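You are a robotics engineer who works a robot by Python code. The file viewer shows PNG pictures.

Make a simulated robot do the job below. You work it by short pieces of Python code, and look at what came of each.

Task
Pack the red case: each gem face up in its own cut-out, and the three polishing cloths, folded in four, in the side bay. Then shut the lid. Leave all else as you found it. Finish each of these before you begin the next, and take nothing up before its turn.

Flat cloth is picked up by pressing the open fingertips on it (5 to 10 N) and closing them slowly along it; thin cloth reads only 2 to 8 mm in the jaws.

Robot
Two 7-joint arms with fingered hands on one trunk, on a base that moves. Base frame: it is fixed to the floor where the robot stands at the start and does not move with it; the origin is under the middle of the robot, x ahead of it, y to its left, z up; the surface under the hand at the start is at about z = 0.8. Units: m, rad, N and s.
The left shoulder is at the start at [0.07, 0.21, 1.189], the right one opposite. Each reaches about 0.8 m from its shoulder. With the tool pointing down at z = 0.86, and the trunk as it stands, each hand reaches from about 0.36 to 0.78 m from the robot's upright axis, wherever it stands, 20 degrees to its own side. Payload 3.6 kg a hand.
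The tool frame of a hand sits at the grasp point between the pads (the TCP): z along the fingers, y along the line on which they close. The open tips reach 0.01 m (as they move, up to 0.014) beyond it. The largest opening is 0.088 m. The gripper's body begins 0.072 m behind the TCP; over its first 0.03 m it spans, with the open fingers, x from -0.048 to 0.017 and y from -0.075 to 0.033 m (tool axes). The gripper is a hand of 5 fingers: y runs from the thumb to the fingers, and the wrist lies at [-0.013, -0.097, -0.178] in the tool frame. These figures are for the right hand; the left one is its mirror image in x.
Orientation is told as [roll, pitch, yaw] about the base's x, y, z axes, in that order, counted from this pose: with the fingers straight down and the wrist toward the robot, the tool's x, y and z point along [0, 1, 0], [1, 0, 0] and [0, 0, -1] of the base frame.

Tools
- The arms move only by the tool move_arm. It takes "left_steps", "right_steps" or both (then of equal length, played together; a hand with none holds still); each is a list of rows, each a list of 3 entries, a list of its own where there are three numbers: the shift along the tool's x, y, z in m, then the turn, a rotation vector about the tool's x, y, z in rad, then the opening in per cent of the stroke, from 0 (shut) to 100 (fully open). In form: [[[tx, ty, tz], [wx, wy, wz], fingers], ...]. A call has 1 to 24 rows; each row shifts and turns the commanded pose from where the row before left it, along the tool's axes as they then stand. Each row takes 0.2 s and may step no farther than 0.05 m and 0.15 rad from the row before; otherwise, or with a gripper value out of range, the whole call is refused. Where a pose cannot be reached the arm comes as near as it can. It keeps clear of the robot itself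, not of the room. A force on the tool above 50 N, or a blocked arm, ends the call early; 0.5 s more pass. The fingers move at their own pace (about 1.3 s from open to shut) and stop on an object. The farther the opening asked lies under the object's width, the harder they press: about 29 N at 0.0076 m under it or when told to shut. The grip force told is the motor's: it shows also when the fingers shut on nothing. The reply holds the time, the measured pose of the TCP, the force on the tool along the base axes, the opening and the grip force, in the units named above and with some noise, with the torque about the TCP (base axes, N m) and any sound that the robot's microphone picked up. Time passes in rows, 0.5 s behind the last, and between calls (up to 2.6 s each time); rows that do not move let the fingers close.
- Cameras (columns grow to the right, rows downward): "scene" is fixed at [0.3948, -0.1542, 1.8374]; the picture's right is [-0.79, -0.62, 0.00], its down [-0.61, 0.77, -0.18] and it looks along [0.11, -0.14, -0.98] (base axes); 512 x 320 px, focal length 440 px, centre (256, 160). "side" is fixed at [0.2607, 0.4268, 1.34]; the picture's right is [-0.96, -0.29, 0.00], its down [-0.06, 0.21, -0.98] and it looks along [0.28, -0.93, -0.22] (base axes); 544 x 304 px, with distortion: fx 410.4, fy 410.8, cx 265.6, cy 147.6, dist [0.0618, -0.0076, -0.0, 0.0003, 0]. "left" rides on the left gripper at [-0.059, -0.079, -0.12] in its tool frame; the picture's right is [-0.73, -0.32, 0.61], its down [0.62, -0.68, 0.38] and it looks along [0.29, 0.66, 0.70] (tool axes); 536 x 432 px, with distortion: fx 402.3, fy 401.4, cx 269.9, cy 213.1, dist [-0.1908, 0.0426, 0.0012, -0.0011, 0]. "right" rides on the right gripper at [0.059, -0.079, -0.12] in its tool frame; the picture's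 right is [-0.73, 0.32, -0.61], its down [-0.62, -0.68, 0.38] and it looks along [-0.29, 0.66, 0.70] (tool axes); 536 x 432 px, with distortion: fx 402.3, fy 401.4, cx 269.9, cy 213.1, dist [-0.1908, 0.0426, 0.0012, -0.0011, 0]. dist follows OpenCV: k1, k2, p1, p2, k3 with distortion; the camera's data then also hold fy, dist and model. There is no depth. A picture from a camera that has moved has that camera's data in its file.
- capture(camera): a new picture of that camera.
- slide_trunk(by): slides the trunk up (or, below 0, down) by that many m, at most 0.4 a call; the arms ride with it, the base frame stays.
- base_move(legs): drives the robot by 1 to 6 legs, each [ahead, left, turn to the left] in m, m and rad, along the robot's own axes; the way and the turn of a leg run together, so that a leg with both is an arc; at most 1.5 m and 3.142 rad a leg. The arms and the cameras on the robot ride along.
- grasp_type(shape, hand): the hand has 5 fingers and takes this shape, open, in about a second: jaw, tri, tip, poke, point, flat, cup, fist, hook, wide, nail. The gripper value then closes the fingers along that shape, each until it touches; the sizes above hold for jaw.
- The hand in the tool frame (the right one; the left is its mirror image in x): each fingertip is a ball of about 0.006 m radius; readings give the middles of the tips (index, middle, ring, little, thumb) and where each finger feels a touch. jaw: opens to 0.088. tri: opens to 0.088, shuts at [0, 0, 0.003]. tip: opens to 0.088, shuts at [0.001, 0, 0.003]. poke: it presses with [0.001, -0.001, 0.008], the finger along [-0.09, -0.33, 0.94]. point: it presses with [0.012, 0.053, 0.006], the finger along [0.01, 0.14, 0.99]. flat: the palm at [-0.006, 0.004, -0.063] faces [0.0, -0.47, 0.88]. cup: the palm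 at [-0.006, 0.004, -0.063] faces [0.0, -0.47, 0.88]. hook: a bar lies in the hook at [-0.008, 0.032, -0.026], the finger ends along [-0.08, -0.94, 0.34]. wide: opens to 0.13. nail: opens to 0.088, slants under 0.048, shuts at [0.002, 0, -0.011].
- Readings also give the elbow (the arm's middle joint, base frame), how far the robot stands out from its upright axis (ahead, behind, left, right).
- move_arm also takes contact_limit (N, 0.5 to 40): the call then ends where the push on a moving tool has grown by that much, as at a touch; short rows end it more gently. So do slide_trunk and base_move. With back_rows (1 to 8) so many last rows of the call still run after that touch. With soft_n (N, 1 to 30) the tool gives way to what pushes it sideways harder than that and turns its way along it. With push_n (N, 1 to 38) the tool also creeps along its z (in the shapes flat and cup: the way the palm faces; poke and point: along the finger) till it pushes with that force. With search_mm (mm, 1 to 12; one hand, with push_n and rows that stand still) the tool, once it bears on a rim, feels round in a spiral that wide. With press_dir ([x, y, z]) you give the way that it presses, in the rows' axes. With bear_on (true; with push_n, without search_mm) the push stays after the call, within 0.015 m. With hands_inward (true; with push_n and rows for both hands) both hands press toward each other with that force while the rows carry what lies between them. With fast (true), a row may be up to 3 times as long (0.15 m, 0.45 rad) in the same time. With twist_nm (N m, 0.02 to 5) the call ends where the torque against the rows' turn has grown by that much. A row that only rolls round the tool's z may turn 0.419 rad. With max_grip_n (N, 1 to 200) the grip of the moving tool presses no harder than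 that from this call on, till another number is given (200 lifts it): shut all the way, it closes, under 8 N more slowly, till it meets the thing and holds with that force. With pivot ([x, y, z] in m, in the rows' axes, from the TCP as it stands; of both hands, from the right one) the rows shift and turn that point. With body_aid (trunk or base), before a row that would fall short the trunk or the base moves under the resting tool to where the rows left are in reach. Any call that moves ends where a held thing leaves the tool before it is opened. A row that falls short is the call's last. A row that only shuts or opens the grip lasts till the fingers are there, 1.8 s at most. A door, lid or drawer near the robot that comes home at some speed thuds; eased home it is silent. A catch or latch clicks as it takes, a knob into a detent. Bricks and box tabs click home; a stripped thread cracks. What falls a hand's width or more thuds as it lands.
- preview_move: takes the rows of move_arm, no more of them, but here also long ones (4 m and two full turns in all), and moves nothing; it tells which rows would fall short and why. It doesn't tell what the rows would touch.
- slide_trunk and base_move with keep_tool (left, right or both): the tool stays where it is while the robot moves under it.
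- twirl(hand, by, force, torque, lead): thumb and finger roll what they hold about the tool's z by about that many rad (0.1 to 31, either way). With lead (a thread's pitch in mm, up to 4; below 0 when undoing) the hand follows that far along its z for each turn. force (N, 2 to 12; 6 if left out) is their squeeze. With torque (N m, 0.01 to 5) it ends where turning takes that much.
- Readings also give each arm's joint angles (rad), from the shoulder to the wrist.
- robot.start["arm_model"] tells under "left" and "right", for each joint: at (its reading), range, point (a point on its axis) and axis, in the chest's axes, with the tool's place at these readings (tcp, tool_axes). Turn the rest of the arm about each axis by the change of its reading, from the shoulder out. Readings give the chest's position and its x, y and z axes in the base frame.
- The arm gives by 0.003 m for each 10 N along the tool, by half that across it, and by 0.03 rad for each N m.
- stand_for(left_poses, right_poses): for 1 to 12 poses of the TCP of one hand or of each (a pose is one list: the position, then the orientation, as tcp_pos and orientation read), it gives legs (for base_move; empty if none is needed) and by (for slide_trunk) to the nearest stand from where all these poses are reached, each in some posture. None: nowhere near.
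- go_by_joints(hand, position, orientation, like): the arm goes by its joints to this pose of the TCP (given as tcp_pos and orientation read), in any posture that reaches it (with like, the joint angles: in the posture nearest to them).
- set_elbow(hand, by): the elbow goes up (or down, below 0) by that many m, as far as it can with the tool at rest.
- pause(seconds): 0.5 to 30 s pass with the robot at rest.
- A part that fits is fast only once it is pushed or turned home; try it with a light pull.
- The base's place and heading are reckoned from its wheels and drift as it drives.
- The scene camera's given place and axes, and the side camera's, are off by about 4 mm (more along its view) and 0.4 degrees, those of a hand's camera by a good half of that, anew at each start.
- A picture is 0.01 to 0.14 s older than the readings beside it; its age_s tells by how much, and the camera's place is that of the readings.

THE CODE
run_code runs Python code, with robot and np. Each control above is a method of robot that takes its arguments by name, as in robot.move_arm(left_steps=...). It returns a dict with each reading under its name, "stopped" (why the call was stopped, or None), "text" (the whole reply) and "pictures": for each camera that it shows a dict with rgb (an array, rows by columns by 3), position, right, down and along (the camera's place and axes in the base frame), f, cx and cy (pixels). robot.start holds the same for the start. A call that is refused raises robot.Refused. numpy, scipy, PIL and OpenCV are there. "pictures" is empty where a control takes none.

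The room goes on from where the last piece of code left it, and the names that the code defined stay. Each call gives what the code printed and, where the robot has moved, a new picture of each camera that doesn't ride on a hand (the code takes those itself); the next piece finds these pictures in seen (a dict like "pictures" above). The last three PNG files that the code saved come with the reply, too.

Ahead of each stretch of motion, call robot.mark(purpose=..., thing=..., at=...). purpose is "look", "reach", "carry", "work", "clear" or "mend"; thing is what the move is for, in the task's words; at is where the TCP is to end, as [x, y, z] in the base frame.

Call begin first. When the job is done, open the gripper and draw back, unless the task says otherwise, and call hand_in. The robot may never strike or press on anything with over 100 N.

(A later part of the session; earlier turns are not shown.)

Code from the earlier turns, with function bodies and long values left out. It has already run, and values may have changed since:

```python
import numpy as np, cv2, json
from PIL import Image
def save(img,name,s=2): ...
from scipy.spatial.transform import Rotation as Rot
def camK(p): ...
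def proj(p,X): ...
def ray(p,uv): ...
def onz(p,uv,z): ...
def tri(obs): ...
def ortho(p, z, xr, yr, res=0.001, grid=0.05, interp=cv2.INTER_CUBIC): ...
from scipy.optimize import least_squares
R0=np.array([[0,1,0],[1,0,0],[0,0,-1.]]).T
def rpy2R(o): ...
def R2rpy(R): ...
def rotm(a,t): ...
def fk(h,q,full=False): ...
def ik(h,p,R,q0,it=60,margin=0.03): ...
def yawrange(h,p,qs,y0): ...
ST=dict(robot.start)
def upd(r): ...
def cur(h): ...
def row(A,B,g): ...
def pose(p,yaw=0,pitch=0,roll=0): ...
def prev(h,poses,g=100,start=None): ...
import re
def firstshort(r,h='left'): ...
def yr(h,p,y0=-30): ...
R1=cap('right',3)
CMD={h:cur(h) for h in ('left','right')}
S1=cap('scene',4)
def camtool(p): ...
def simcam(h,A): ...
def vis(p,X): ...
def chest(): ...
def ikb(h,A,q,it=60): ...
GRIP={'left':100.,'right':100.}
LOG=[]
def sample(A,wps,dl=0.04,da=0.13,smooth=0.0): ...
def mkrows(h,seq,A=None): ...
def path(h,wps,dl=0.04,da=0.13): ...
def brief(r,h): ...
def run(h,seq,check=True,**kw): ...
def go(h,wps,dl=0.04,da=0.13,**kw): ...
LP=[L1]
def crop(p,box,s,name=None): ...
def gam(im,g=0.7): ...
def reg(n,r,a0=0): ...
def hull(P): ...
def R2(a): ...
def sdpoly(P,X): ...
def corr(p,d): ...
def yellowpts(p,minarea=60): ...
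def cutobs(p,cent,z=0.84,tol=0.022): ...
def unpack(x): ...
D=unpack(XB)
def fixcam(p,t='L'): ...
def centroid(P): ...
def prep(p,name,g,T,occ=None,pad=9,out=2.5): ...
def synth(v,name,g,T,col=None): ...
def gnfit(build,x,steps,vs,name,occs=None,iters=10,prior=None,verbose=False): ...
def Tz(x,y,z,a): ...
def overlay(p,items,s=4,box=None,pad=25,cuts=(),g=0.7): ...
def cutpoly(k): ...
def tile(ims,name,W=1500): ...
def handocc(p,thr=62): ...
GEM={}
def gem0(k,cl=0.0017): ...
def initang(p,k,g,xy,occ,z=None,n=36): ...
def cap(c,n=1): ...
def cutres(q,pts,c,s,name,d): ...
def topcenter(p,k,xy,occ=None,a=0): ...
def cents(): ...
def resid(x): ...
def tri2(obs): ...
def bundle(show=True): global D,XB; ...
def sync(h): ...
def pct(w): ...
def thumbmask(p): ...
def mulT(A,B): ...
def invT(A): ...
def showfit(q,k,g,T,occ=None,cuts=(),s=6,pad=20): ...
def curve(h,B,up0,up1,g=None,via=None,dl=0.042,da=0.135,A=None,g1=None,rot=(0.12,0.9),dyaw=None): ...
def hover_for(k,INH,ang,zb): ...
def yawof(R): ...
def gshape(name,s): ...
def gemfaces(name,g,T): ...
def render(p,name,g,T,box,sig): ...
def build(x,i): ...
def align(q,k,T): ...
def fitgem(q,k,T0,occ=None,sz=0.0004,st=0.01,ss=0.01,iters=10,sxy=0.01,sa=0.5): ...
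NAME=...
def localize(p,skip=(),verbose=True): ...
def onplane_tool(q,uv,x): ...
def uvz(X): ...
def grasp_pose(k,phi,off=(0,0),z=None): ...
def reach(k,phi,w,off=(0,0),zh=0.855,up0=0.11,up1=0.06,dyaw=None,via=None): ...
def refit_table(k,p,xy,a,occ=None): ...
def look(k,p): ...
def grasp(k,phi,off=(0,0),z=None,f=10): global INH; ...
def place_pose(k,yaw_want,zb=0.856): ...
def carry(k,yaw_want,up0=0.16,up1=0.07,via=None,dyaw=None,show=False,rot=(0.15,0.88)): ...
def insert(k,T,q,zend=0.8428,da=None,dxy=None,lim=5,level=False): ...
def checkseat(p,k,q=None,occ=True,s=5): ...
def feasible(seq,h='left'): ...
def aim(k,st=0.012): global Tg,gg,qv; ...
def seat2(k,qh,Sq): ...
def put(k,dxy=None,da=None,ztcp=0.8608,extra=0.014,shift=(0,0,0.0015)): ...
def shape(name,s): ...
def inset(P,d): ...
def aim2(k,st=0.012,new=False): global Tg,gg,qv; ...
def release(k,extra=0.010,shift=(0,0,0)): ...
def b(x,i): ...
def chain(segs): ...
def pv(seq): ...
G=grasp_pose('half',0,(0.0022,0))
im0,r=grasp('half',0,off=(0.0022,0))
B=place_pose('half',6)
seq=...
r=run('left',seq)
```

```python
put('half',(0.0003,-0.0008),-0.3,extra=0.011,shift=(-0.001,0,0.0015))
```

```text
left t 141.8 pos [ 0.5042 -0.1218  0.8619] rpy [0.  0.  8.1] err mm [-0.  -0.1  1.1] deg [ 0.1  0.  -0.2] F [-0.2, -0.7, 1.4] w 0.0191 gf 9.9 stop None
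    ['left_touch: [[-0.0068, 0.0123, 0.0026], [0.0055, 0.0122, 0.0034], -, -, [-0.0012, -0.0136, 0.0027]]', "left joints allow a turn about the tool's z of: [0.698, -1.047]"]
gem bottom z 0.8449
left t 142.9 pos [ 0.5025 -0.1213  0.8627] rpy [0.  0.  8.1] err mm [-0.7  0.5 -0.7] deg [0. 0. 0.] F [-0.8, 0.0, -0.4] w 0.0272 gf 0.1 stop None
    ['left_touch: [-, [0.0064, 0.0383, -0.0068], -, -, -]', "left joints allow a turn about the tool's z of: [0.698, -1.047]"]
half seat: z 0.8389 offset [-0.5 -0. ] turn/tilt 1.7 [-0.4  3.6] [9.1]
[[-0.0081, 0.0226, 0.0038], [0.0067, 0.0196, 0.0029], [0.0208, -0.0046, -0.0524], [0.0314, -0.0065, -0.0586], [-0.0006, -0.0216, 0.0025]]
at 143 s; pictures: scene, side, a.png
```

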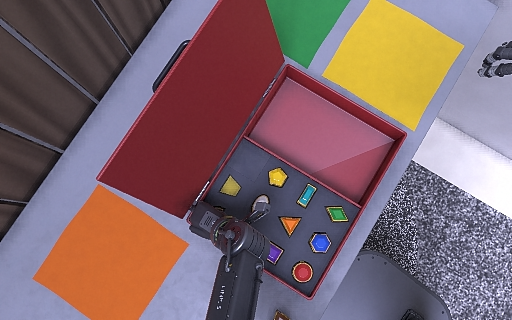

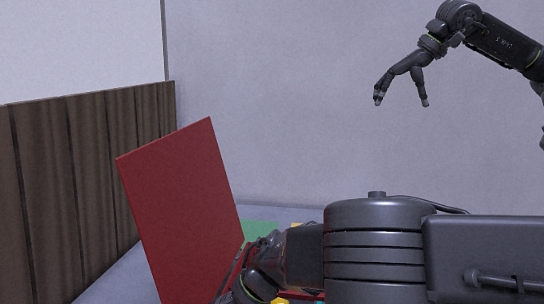

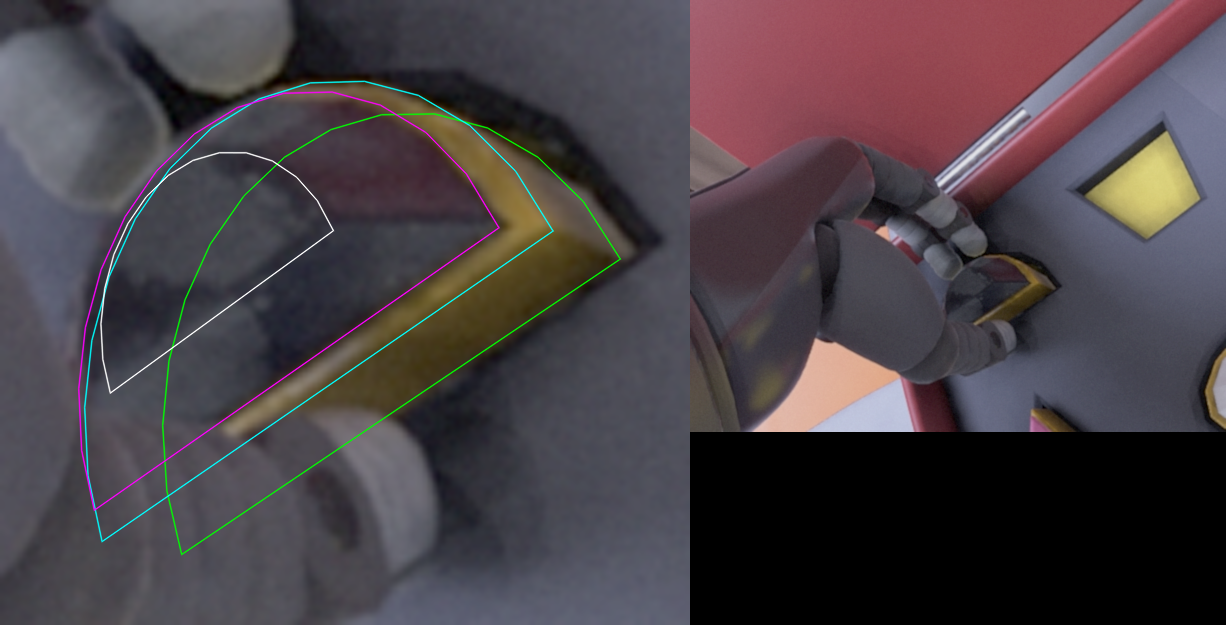

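```python
sync('left'); G=grasp_pose('trap',-90,(-0.001,-0.0012)); B=(np.r_[G[0][:2],0.853],G[1])
seq=curve('left',B,0.15,0.14,g1=pct(0.05),rot=(0.25,0.9))
print(np.array([np.r_[R2(-D['th'])@s[0][0][:2],s[0][0][2],np.degrees(R2rpy(s[0][1])[2]),s[1]] for s in seq]))
robot.mark(purpose='reach',thing=NAME['trap'],at=[float(v) for v in G[0]])
r=run('left',seq)
if r: LP.append(cap('left',4)); look('trap',LP[-1]); print(ST['left_joint angles'],ST['left_elbow'])
```

```text
[[  0.4837  -0.1755   0.8859   8.0787  34.2045]
 [  0.4692  -0.1689   0.921    8.0787  34.2045]
 [  0.4419  -0.1564   0.9473   7.4282  34.2045]
 [  0.414   -0.1436   0.9603   0.0653  34.2045]
 [  0.3919  -0.1335   0.9653  -7.3371  34.2045]
 [  0.3722  -0.1245   0.9669 -14.7395  56.8182]
 [  0.3539  -0.1161   0.9661 -22.1419  56.8182]
 [  0.3363  -0.1081   0.9635 -29.5443  56.8182]
 [  0.3192  -0.1002   0.9589 -36.9468  56.8182]
 [  0.3023  -0.0925   0.9523 -44.3492  56.8182]
 [  0.2853  -0.0847   0.943  -51.7516  56.8182]
 [  0.268   -0.0768   0.9297 -59.154   56.8182]
 [  0.2504  -0.0687   0.9089 -66.5564  56.8182]
 [  0.2366  -0.0624   0.8752 -70.3458  56.8182]
 [  0.2344  -0.0614   0.853  -70.3458  56.8182]]
left t 147.2 pos [ 0.2402 -0.0361  0.8539] rpy [  0.1   0.  -70. ] err mm [ 0.4 -1.2  0.9] deg [ 0.  -0.1  0.3] F [0.3, 1.4, -0.1] w 0.049 gf 0.0 stop None
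    ["left joints allow a turn about the tool's z of: [0.175, -1.047]"]
trap [ 0.2415 -0.034   0.7997] 19.7 scale 0.993 [7.7]
[1.56, 1.018, -2.187, 2.262, 0.96, -0.471, 0.258] [0.136, 0.303, 1.171]
at 147 s; pictures: scene, side, a.png
```

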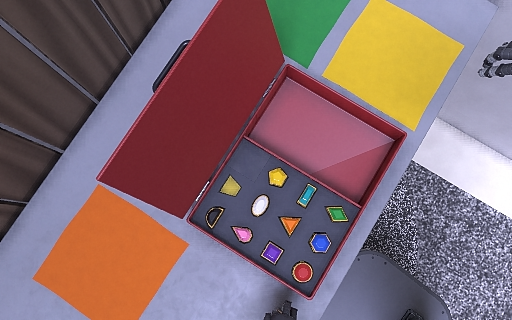

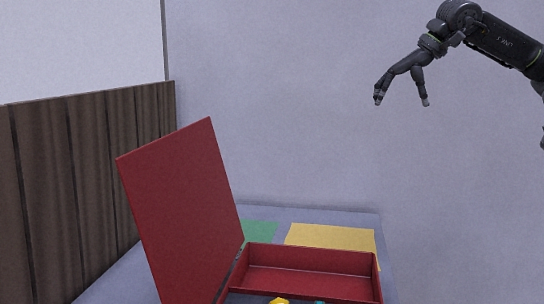

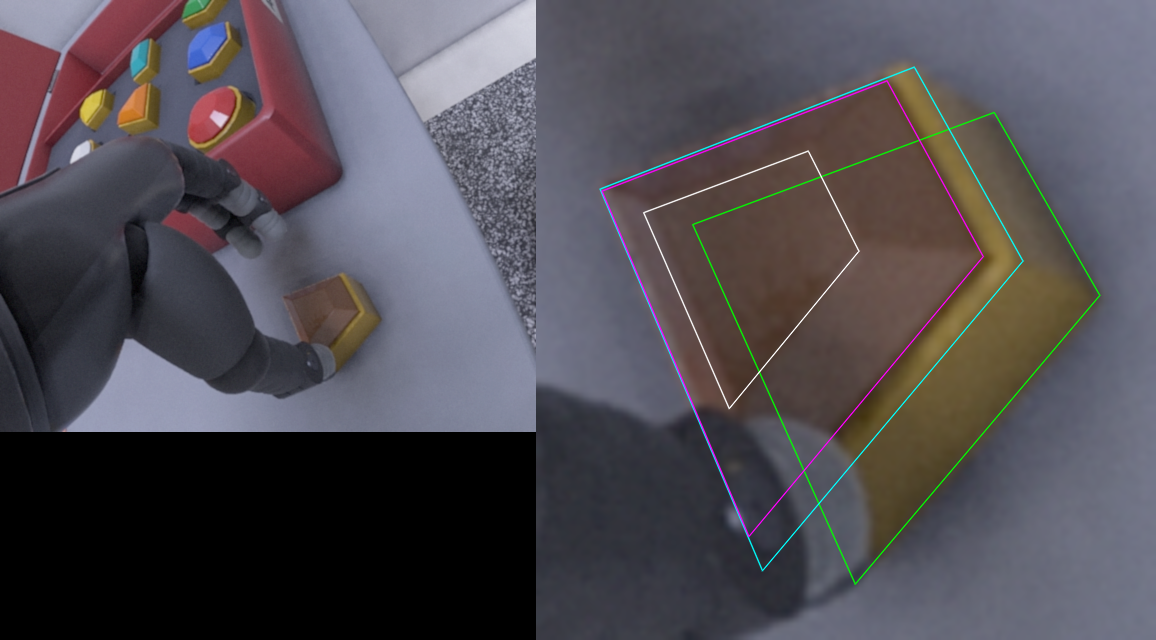

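```python
im0,r=grasp('trap',-90,off=(0.0,-0.0012))
tile([im0,gam(LP[-1]['rgb'])],'a.png',1900)
if r['left_gripper_force']>6 and r['left_grip_width']>0.018:
    B=place_pose('trap',-84); sync('left'); print(B[0],np.degrees(R2rpy(B[1])), R2(-D['th'])@B[0][:2])
    seq=curve('left',B,0.15,0.08); print(feasible(seq+[((B[0]-[0,0,0.013],B[1]),0)]))
    print(np.array([np.r_[R2(-D['th'])@s[0][0][:2],s[0][0][2],np.degrees(R2rpy(s[0][1])[2])] for s in seq]))
```

```text
left t 149.7 pos [ 0.2415 -0.0354  0.8165] rpy [  0.1   0.  -70.5] err mm [-0.4 -0.3 -0.5] deg [ 0.  -0.1 -0.2] F [0.6, 1.3, 0.4] w 0.0288 gf 5.2 stop None
    ['left_mean force: [0.54, 1.16, 0.26]', 'left_touch: [[-0.0054, 0.0122, 0.0033], [0.0093, 0.0164, 0.0028], -, -, [0.0022, -0.0183, 0.0024]]', 'right_mean force: [-0.28, -0.33, 0.16]', "left joints allow a turn about the tool's z of: [0.175, -1.047]"]
[[-0.0064, 0.0165, 0.0033], [0.007, 0.021, 0.0033], [0.0208, -0.0065, -0.0472], [0.0304, -0.0074, -0.0523], [0.0001, -0.023, 0.0029]]
in hand [ 1.1707 -3.0961 16.3813] moved [0.2965 1.7302 0.3817] [ 0.7749  0.7513 -0.0348] [7.7]
at 150 s; pictures: scene, side, a.png
```

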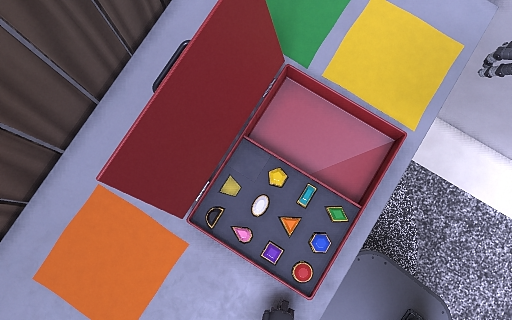

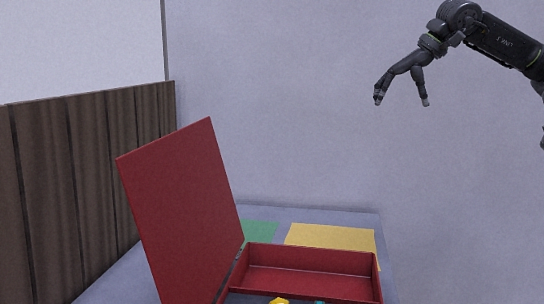

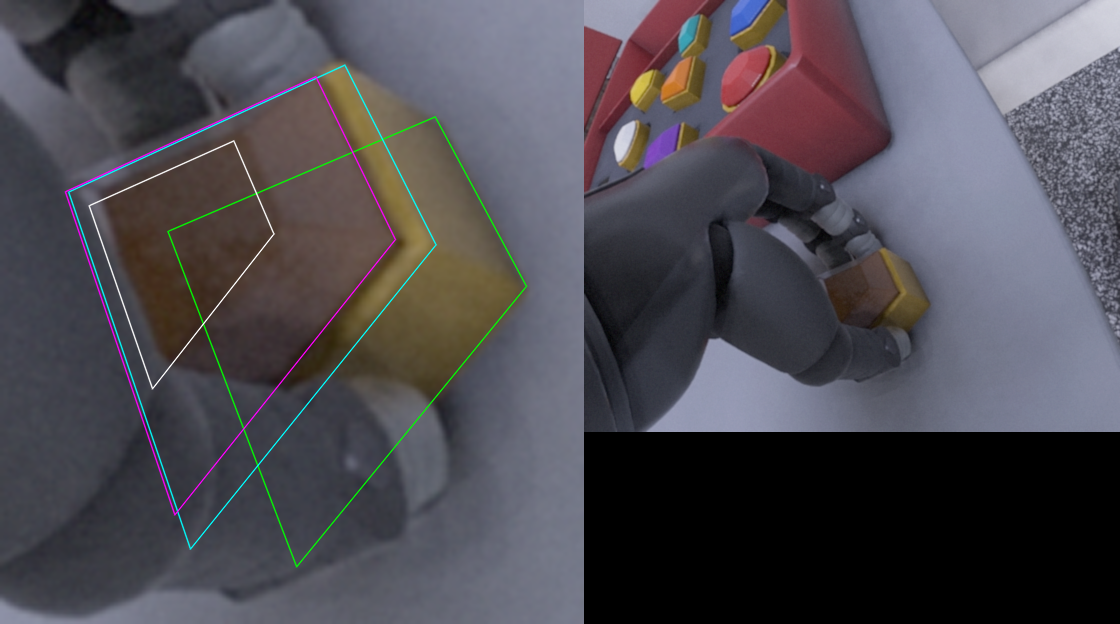

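```python
B=place_pose('trap',-84); sync('left'); print(B[0],np.degrees(R2rpy(B[1])), R2(-D['th'])@B[0][:2])
seq=curve('left',B,0.17,0.08); f=feasible(seq+[((B[0]-[0,0,0.013],B[1]),0)]); print(f)
print(np.array([np.r_[R2(-D['th'])@s[0][0][:2],s[0][0][2],np.degrees(R2rpy(s[0][1])[2])] for s in seq]))
if f[0] is None:
    robot.mark(purpose='carry',thing=NAME['trap'],at=[float(v) for v in B[0]-[0,0,0.012]])
    r=run('left',seq)
    if r:
        im=aim2('trap',new=True); tile([im,gam(LP[-1]['rgb'])],'a.png',1900)
```

```text
[ 0.5113 -0.1995  0.8724] [  0.       0.     -83.7807] [ 0.4859 -0.2552]
(None, '')
[[  0.2378  -0.0634   0.84   -70.4738]
 [  0.2492  -0.0723   0.8761 -70.8023]
 [  0.2713  -0.0894   0.9049 -72.1298]
 [  0.2996  -0.1112   0.9237 -73.8827]
 [  0.3304  -0.135    0.9342 -75.8966]
 [  0.3622  -0.1596   0.9382 -78.0065]
 [  0.3941  -0.1843   0.9368 -80.048 ]
 [  0.4256  -0.2086   0.9299 -81.8562]
 [  0.4557  -0.2318   0.9164 -83.2664]
 [  0.4798  -0.2505   0.8934 -83.7807]
 [  0.4859  -0.2552   0.8724 -83.7807]]
left t 153.6 pos [ 0.5119 -0.1993  0.8703] rpy [ -0.1   0.1 -83.5] err mm [ 0.6  0.2 -2.1] deg [0.1 0.1 0.3] F [0.4, 1.0, -0.3] w 0.0259 gf 9.4 stop None
    ['left_touch: [[-0.0059, 0.0116, 0.0032], [0.0089, 0.0155, 0.0028], -, -, [0.0011, -0.0176, 0.0033]]', "left joints allow a turn about the tool's z of: [0.0, -0.524]"]
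from the grasp: correct by [-0.5083 -0.2407] -0.3 tilt [ 0.8183 -1.0235]
gem [ 0.5136 -0.1965  0.8549] shift in hand [ 0.9035 -0.3918  1.0258] [-0.2937 -0.2024 -1.4448] [8.8]
correct by [-1.4668  0.2186] 1.1 tilt [ 0.5936 -0.7477]
at 154 s; pictures: scene, side, a.png
```

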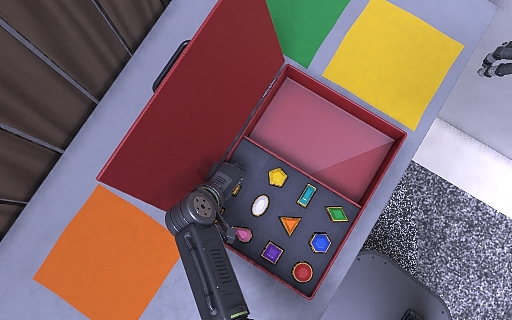

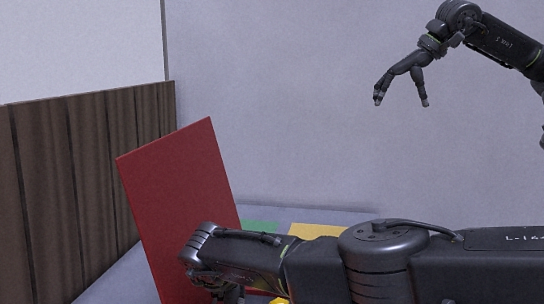

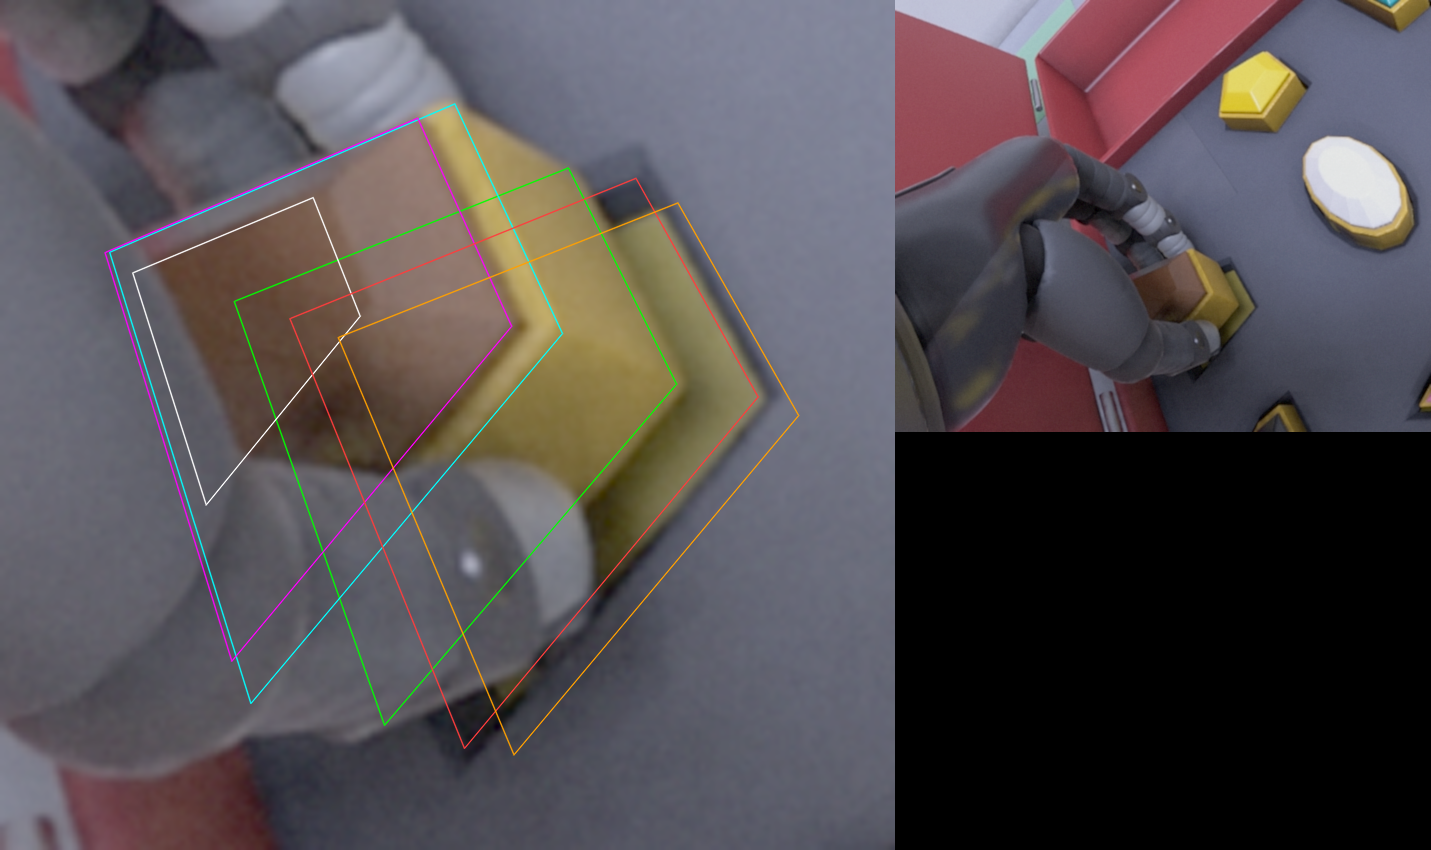

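```python
put('trap',(-0.0016,0.0003),1.1,extra=0.017,ztcp=0.8605)
```

```text
left t 154.8 pos [ 0.5102 -0.1987  0.8609] rpy [ -0.2   0.2 -82.4] err mm [-0.2  0.3  0.4] deg [ 0.   0.1 -0. ] F [-0.2, 0.2, 0.3] w 0.0263 gf 10.0 stop None
    ['left_touch: [[-0.0061, 0.0118, 0.0031], [0.0087, 0.0161, 0.0024], -, -, [0.0017, -0.0171, 0.0028]]', "left joints allow a turn about the tool's z of: [0.0, -0.524]"]
gem bottom z 0.8455
left t 155.9 pos [ 0.5098 -0.1992  0.8621] rpy [ -0.2   0.2 -82.4] err mm [-0.4 -0.5 -0.3] deg [0. 0. 0.] F [-0.1, -0.1, 0.0] w 0.0407 gf 0.1 stop None
    ["left joints allow a turn about the tool's z of: [0.0, -0.524]"]
trap seat: z 0.8388 offset [-2.   0.6] turn/tilt -1.3 [ 8.2 -1.7] [11.5]
[[-0.0071, 0.0265, 0.0024], [0.0071, 0.0267, 0.0035], [0.0201, -0.005, -0.0517], [0.0314, -0.0049, -0.0561], [0.001, -0.0278, 0.0025]]
at 156 s; pictures: scene, side, a.png
```

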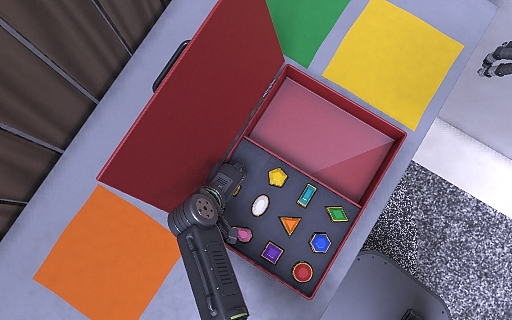

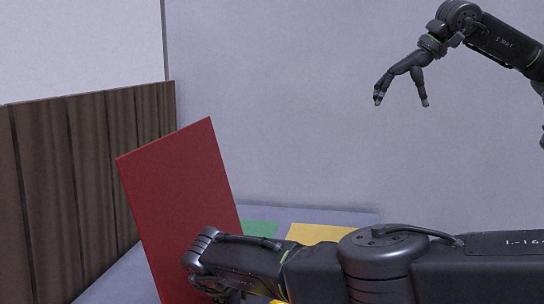

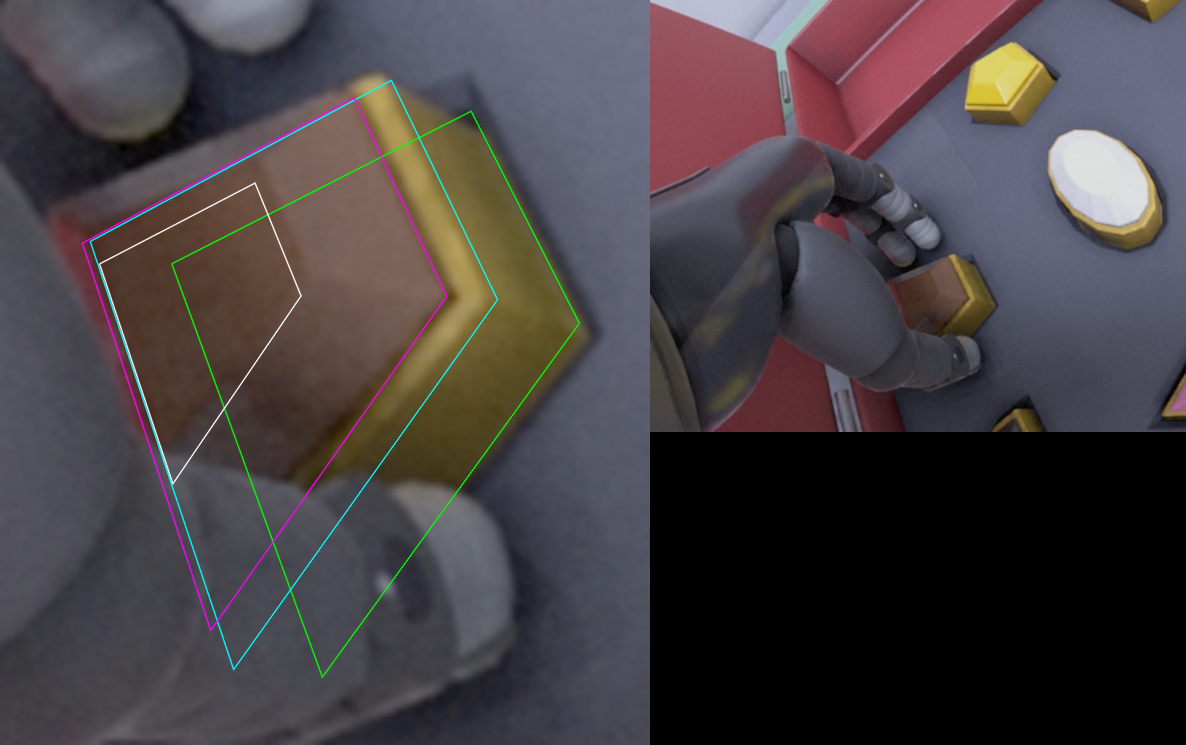

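```python
q=fixcam(LP[-1]); qg=dict(q,rgb=gam(q['rgb'],0.6)); k='trap'; c=D['cut'][k][0]; hid=0.005
g0=GEM[k]['g']; GEM[k]['g']=dict(g0,hb=g0['hb']-hid); ims=[]
for dz,tl in ((0.0025,0),(0.005,-0.15),(0.003,-0.08)):
    T0=(np.r_[c,0.8384+hid+dz],Rot.from_euler('y',tl).as_matrix()@Tz(0,0,0,D['th'])[1])
    T,xx,rms,g=fitgem(qg,k,T0,thumbmask(q),sz=0.003,st=0.05,ss=0.005,sxy=0.001,sa=0.05,iters=12)
    print(round(T[0][2]-hid,4),np.round((T[0][:2]-c)*1000,1),align(q,k,T)[1:],rms,xx[6]); ims.append(overlay(qg,[(k,g,T)],4,box=(225,235,365,375),g=1,cuts=[k]))
GEM[k]['g']=g0
tile(ims+[crop(qg,(225,235,365,375),6)],'a.png',1700)
```

```text
0.8463 [-3.5  2.8] (np.float64(1.126210250707686), array([ 2.7527, -0.3999])) [11.5] 1.0040518014348654
0.8478 [-4.   3.7] (np.float64(0.7472895689219001), array([ 1.7099, -0.5436])) [11.5] 0.999606148779502
0.8478 [-4.1  3.7] (np.float64(0.7136190806924674), array([ 1.9839, -0.4599])) [11.6] 0.9994788209540066
at 156 s; pictures: a.png
```

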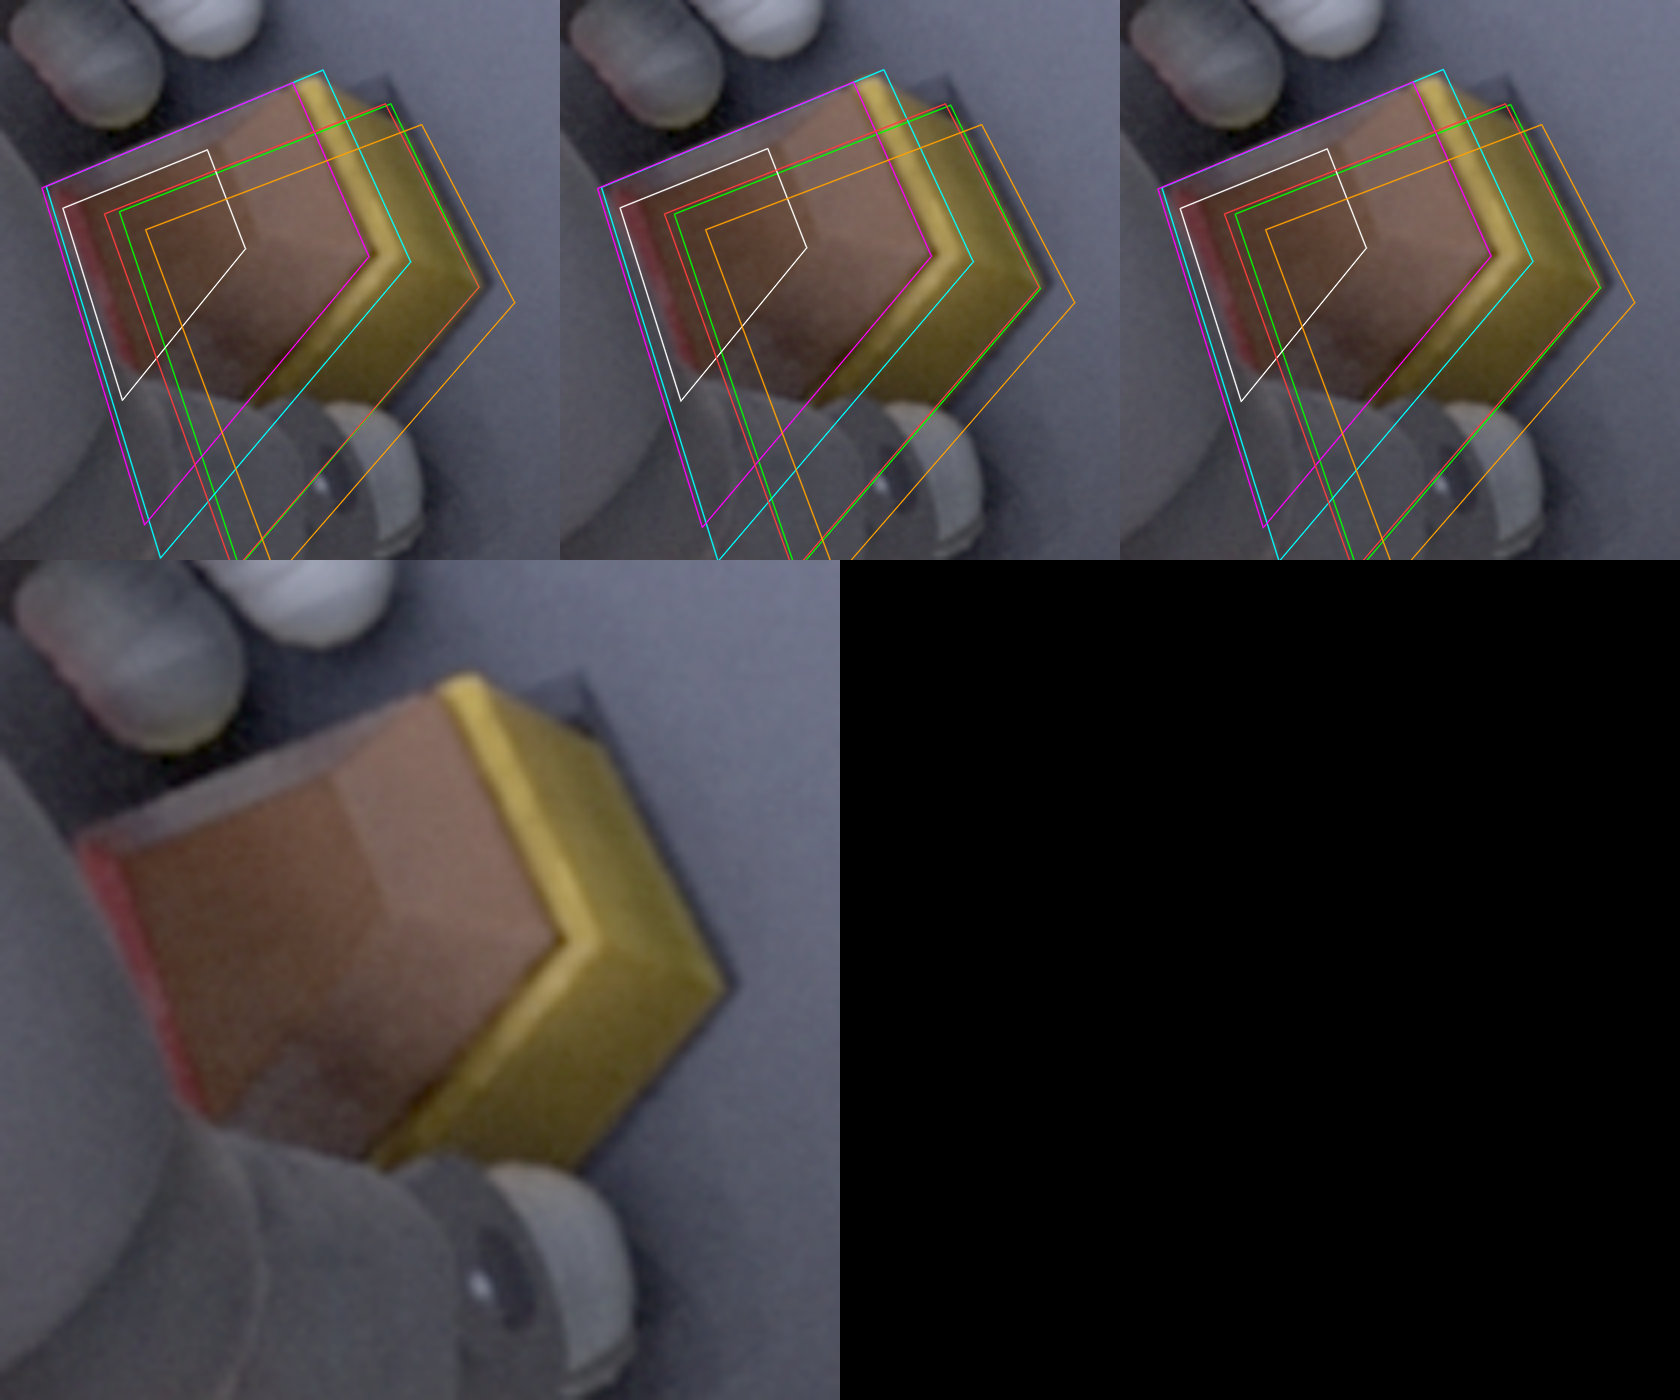

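```python
U=np.array([(330,217),(390,352),(122,302),(213,555),(443,132),(563,378),(80,275)])/6-0.42+[225,235]
def pts(x):
    T=(np.r_[c,0.8384]+x[:3],Rot.from_rotvec(x[3:6]).as_matrix()@Tz(0,0,0,D['th'])[1]); r=gemfaces('trap',dict(g0,s=g0['s']*x[6]),T)
    return np.array([r[3][2],r[3][1],r[3][3],r[3][0],r[2][2],r[2][1],r[2][3]])
for sg in ([.0008,.0008,.01,.3,.3,.1,.015],[.01,.01,.01,.3,.3,.1,.005]):
    s=least_squares(lambda x:np.r_[(proj(q,pts(x))-U).ravel()/0.6,(x-[0,0,0,0,0,0,0.985])/np.array(sg)],np.r_[np.zeros(6),1],x_scale=0.001)
    print(s.x[:3]*1000,np.degrees(s.x[3:6]),s.x[6],np.round(s.fun[:14]*0.6,1))
```

```text
[-0.0974 -0.9863  2.0407] [-0.0077 -1.8706 -0.2564] 0.9619539796245209 [ 0.5  0.5 -0.1  0.3 -0.4 -0.5 -0.4  1.1  1.   0.3 -0.6 -1.6 -0.   0. ]
[ 2.0611 -3.2511 -1.5123] [-0.4605 -1.9616 -0.3482] 0.9843034058836143 [ 0.6  0.7  0.   0.4 -0.2 -0.5 -0.1  0.9  0.7  0.3 -0.9 -1.6 -0.2 -0.2]
at 156 s; pictures: none, as the robot has not moved
```

```python
TH=D['th']
def uvz(X): X=np.array(X,float); return np.r_[R2(-TH)@X[:2],X[2]]
def xyz(u,v,z): return np.r_[R2(TH)@[u,v],z]
S4=cap('scene',5); Sq=fixcam(S4,'S'); Sq1=fixcam(S1,'S'); SD1=cap('side',4); R2p=cap('right',4)
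def orthouv(p,z,ur,vr,res=0.001,grid=0.05):
    q=dict(p); Rz=Rot.from_euler('z',-TH).as_matrix()
    for k in ('position','right','down','along'): q[k]=Rz@np.array(p[k])
    return ortho(q,z,ur,vr,res,grid)
Image.fromarray(orthouv(Sq1,0.8,(0.05,0.95),(-1.15,0.35))).save('a.png')
Image.fromarray(orthouv(R1,0.8,(0.05,0.95),(-1.25,-0.3))).save('b.png')
for uv in ((1255/3,450/3),(1536/3,590/3),(1237/3,478/3),(1536/3,655/3)):
    print([np.round(uvz(onz(Sq1,uv,z)[0]),3) for z in (0,0.1)])
print('table corner',uvz(onz(Sq1,(1495/3,20/3),0.8)[0]))
print('fence/wall top',uvz(tri([(SD1,(173,80)),(R1,(1038/2,172/2))])[0]))
save(SD1['rgb'],'c.png',2.5)
```

```text
[array([-0.01 , -0.857,  0.   ]), array([ 0.011, -0.821,  0.1  ])]
[array([-0.435, -0.888,  0.   ]), array([-0.391, -0.85 ,  0.1  ])]
[array([-0.008, -0.808,  0.   ]), array([ 0.013, -0.775,  0.1  ])]
[array([-0.475, -0.808,  0.   ]), array([-0.428, -0.774,  0.1  ])]
table corner [ 0.1631 -1.0007  0.8   ]
fence/wall top [ 0.8978 -1.0157  1.248 ]
at 156 s; pictures: a.png, b.png, c.png
```

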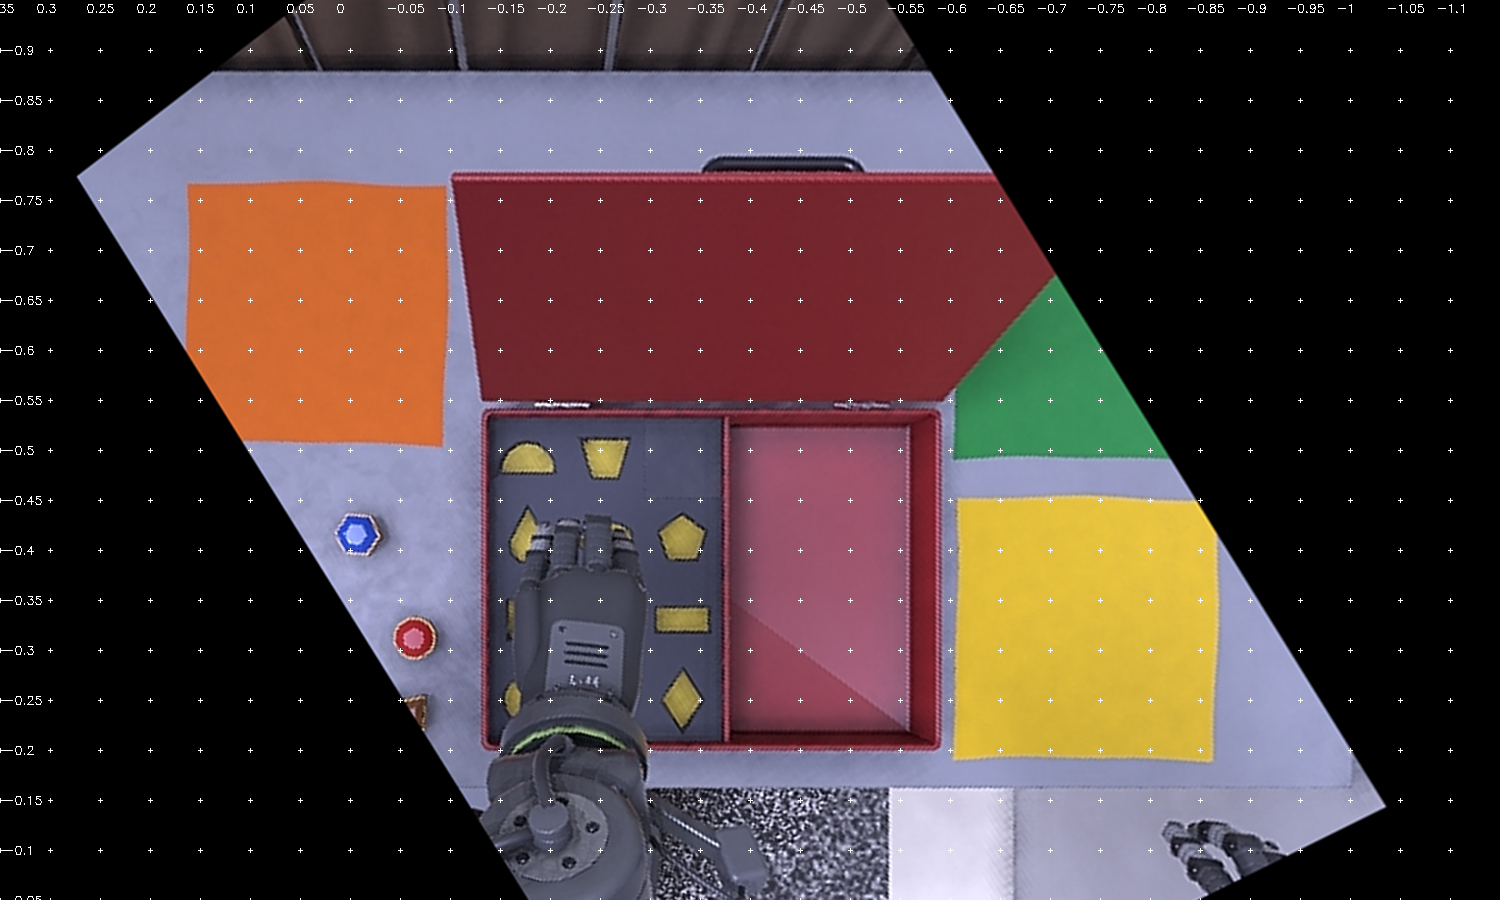

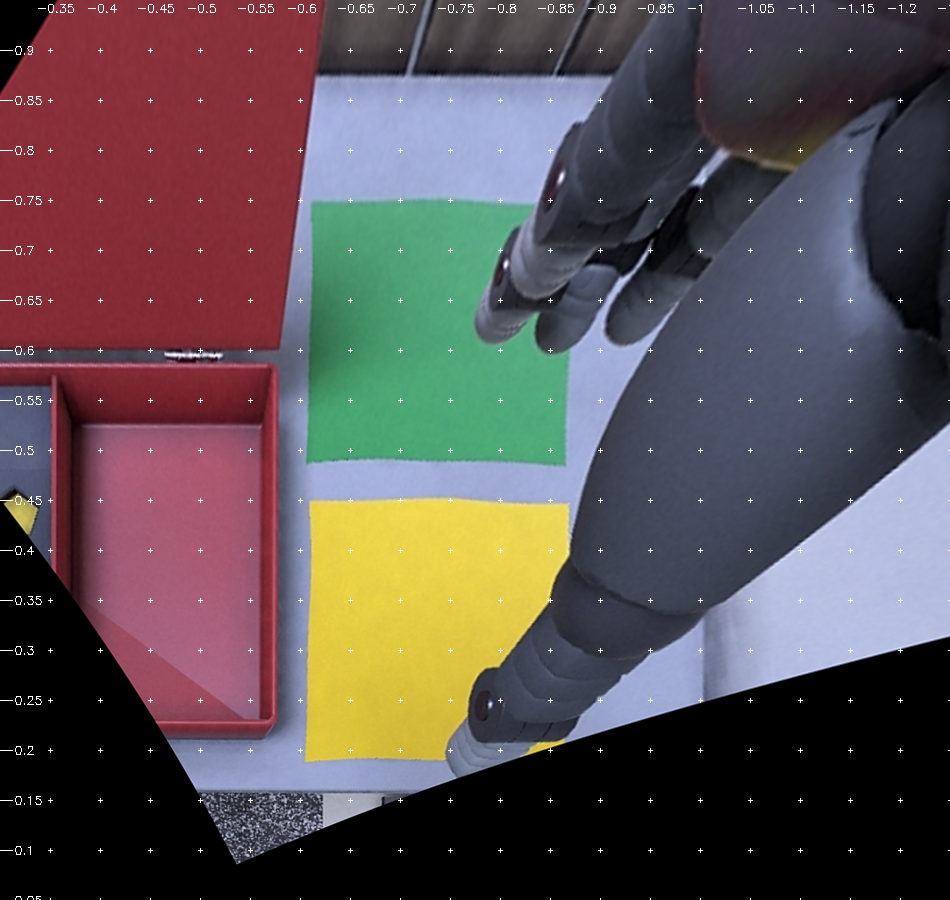

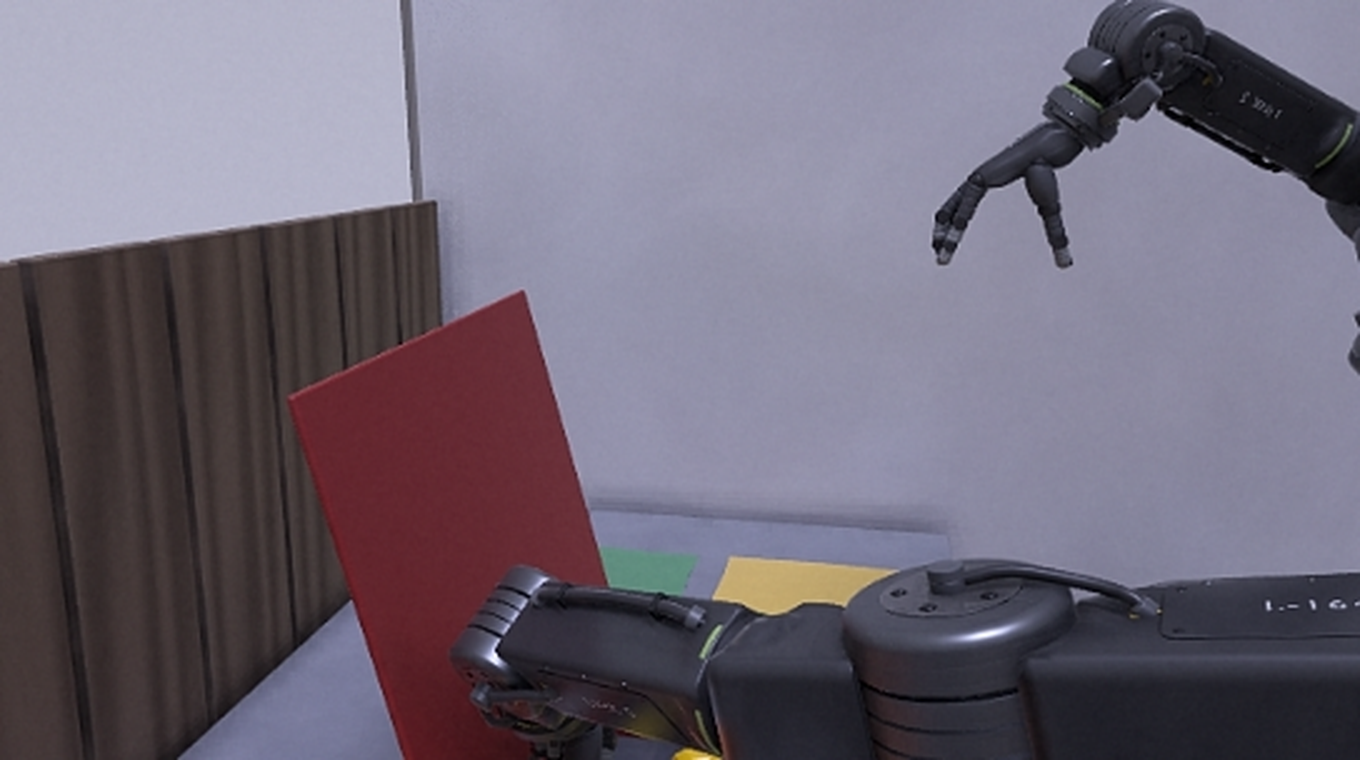

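```python
THd=np.degrees(TH)
def P_(u,v,z,yaw=0,pitch=0,roll=0):
    return (xyz(u,v,z),Rot.from_euler('z',TH+np.radians(yaw)).as_matrix()@Rot.from_euler('xy',np.radians([roll,pitch])).as_matrix()@R0)
def resample(A,g0,seq,N):
    Ps=[A]+[s[0] for s in seq]; gs=[g0]+[s[1] for s in seq]; out=[]
    for t in np.linspace(0,len(seq),N+1)[1:]:
        i=min(int(np.floor(t-1e-9)),len(seq)-1); f=t-i; a,b=Ps[i],Ps[i+1]
        out.append(((a[0]+(b[0]-a[0])*f,a[1]@Rot.from_rotvec(Rot.from_matrix(a[1].T@b[1]).as_rotvec()*f).as_matrix()),gs[i+1]))
    return out
def even(sl,sr):
    N=max(len(sl),len(sr))
    return (resample(CMD['left'],GRIP['left'],sl,N) if len(sl)<N else sl),(resample(CMD['right'],GRIP['right'],sr,N) if len(sr)<N else sr)
def prev2(sl,sr):
    sl,sr=even(sl,sr); pr=robot.preview_move(left_steps=mkrows('left',sl)[:24],right_steps=mkrows('right',sr)[:24])
    return [l[:330] for l in pr['text'].split('\n') if 'fingertips at' not in l]
def run2(sl,sr,check=True,**kw):
    sl,sr=even(sl,sr); r=None
    for i in range(0,len(sl),24):
        a,b=sl[i:i+24],sr[i:i+24]; ra,rb=mkrows('left',a),mkrows('right',b)
        if check:
            pr=robot.preview_move(left_steps=ra,right_steps=rb)
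            if 'fall short' in pr['text']: print('NOT MOVED:',pr['text']); return None
        r=upd(robot.move_arm(left_steps=ra,right_steps=rb,**kw)); LOG.append(r['text'])
        for h,s in (('left',a),('right',b)): CMD[h]=s[-1][0]; GRIP[h]=s[-1][1]
        for h in ('left','right'):
            p,R=cur(h); print(h,'uvz',np.round(uvz(p),4),'err',np.round((p-CMD[h][0])*1000,1),'rpy',np.round(np.degrees(ST[h+'_orientation']),1),'F',r.get(h+'_force'),'w',r.get(h+'_grip_width'),'gf',r.get(h+'_gripper_force'),'elbow',np.round(uvz(ST[h+'_elbow']),3),'touch',r.get(h+'_touch'))
        print('t',r['time'],'stop',r['stopped'],[l for l in r['text'].split('\n') if not re.match(r'(time|left_|right_|trunk travel left|robot x|chest |left joints|right joints)',l)])
        if r['stopped'] or 'push_n' in kw or 'soft_n' in kw:
            sync('left'); sync('right')
            if r['stopped']: break
    return r
sync('left'); sync('right')
sl=curve('left',pose([0.385,-0.04,0.97],0),0.11,0.0,g1=80,rot=(0.3,1.0))
sr=curve('right',pose([0.355,-0.33,0.99],0),0.0,0.0,g1=80,rot=(0,1))
print(len(sl),len(sr),prev2(sl,sr))
print(np.array([np.r_[uvz(s[0][0]),np.degrees(R2rpy(s[0][1])[2])] for s in sl]))
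```

```text
14 10 ['every row is in reach']
[[  0.4828  -0.2522   0.8843 -82.3913]
 [  0.473   -0.2363   0.9163 -82.3913]
 [  0.4604  -0.2158   0.9352 -78.1039]
 [  0.4519  -0.202    0.9437 -70.8976]
 [  0.4446  -0.1902   0.9494 -63.6913]
 [  0.4378  -0.1793   0.9537 -56.4851]
 [  0.4314  -0.1688   0.9573 -49.2788]
 [  0.425   -0.1585   0.9602 -42.0726]
 [  0.4186  -0.1482   0.9627 -34.8663]
 [  0.4121  -0.1376   0.9648 -27.6601]
 [  0.4051  -0.1263   0.9666 -20.4539]
 [  0.3975  -0.114    0.9682 -13.2477]
 [  0.3885  -0.0995   0.9694  -6.0414]
 [  0.3781  -0.0826   0.97    -0.    ]]
at 156 s; pictures: scene, side
```

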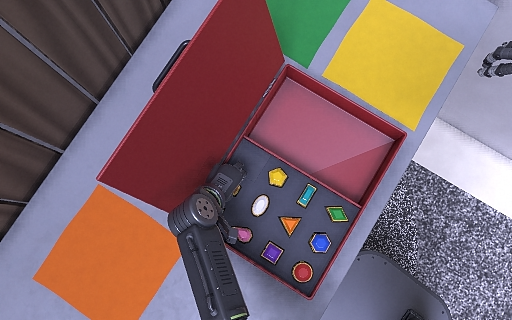

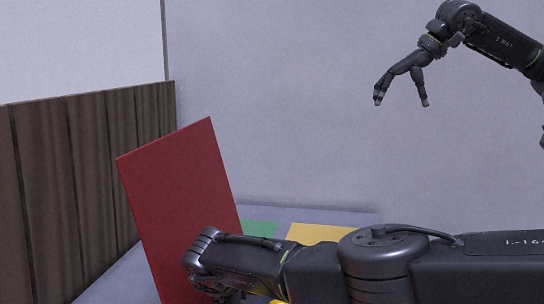

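```python
robot.mark(purpose='reach',thing='orange polishing cloth',at=[0.385,-0.04,0.97])
r=run2(sl,sr)
S5=cap('scene',5); Rg=cap('right',4); Lg=cap('left',4)
Image.fromarray(gam(crop(S5,(180,130,370,320),6),0.8)).save('a.png')
tile([gam(Lg['rgb']),gam(Rg['rgb'],1)],'b.png')
```

```text
left uvz [ 0.3796 -0.0808  0.97  ] err [1.2 2.  0. ] rpy [-0.1  0.2 -0.2] F [-0.3, -1.1, -0.4] w 0.0716 gf 0.1 elbow [0.223 0.203 1.267] touch None
right uvz [ 0.3148 -0.3675  0.9889] err [-1.2 -0.1 -1.1] rpy [0.1 0.1 0.1] F [-0.2, -1.2, 0.6] w 0.0697 gf 0.0 elbow [ 0.085 -0.576  1.326] touch None
t 160.3 stop None ['stands out: [0.56, 0.27, 0.46, 0.48]']
at 160 s; pictures: scene, side, a.png, b.png
```

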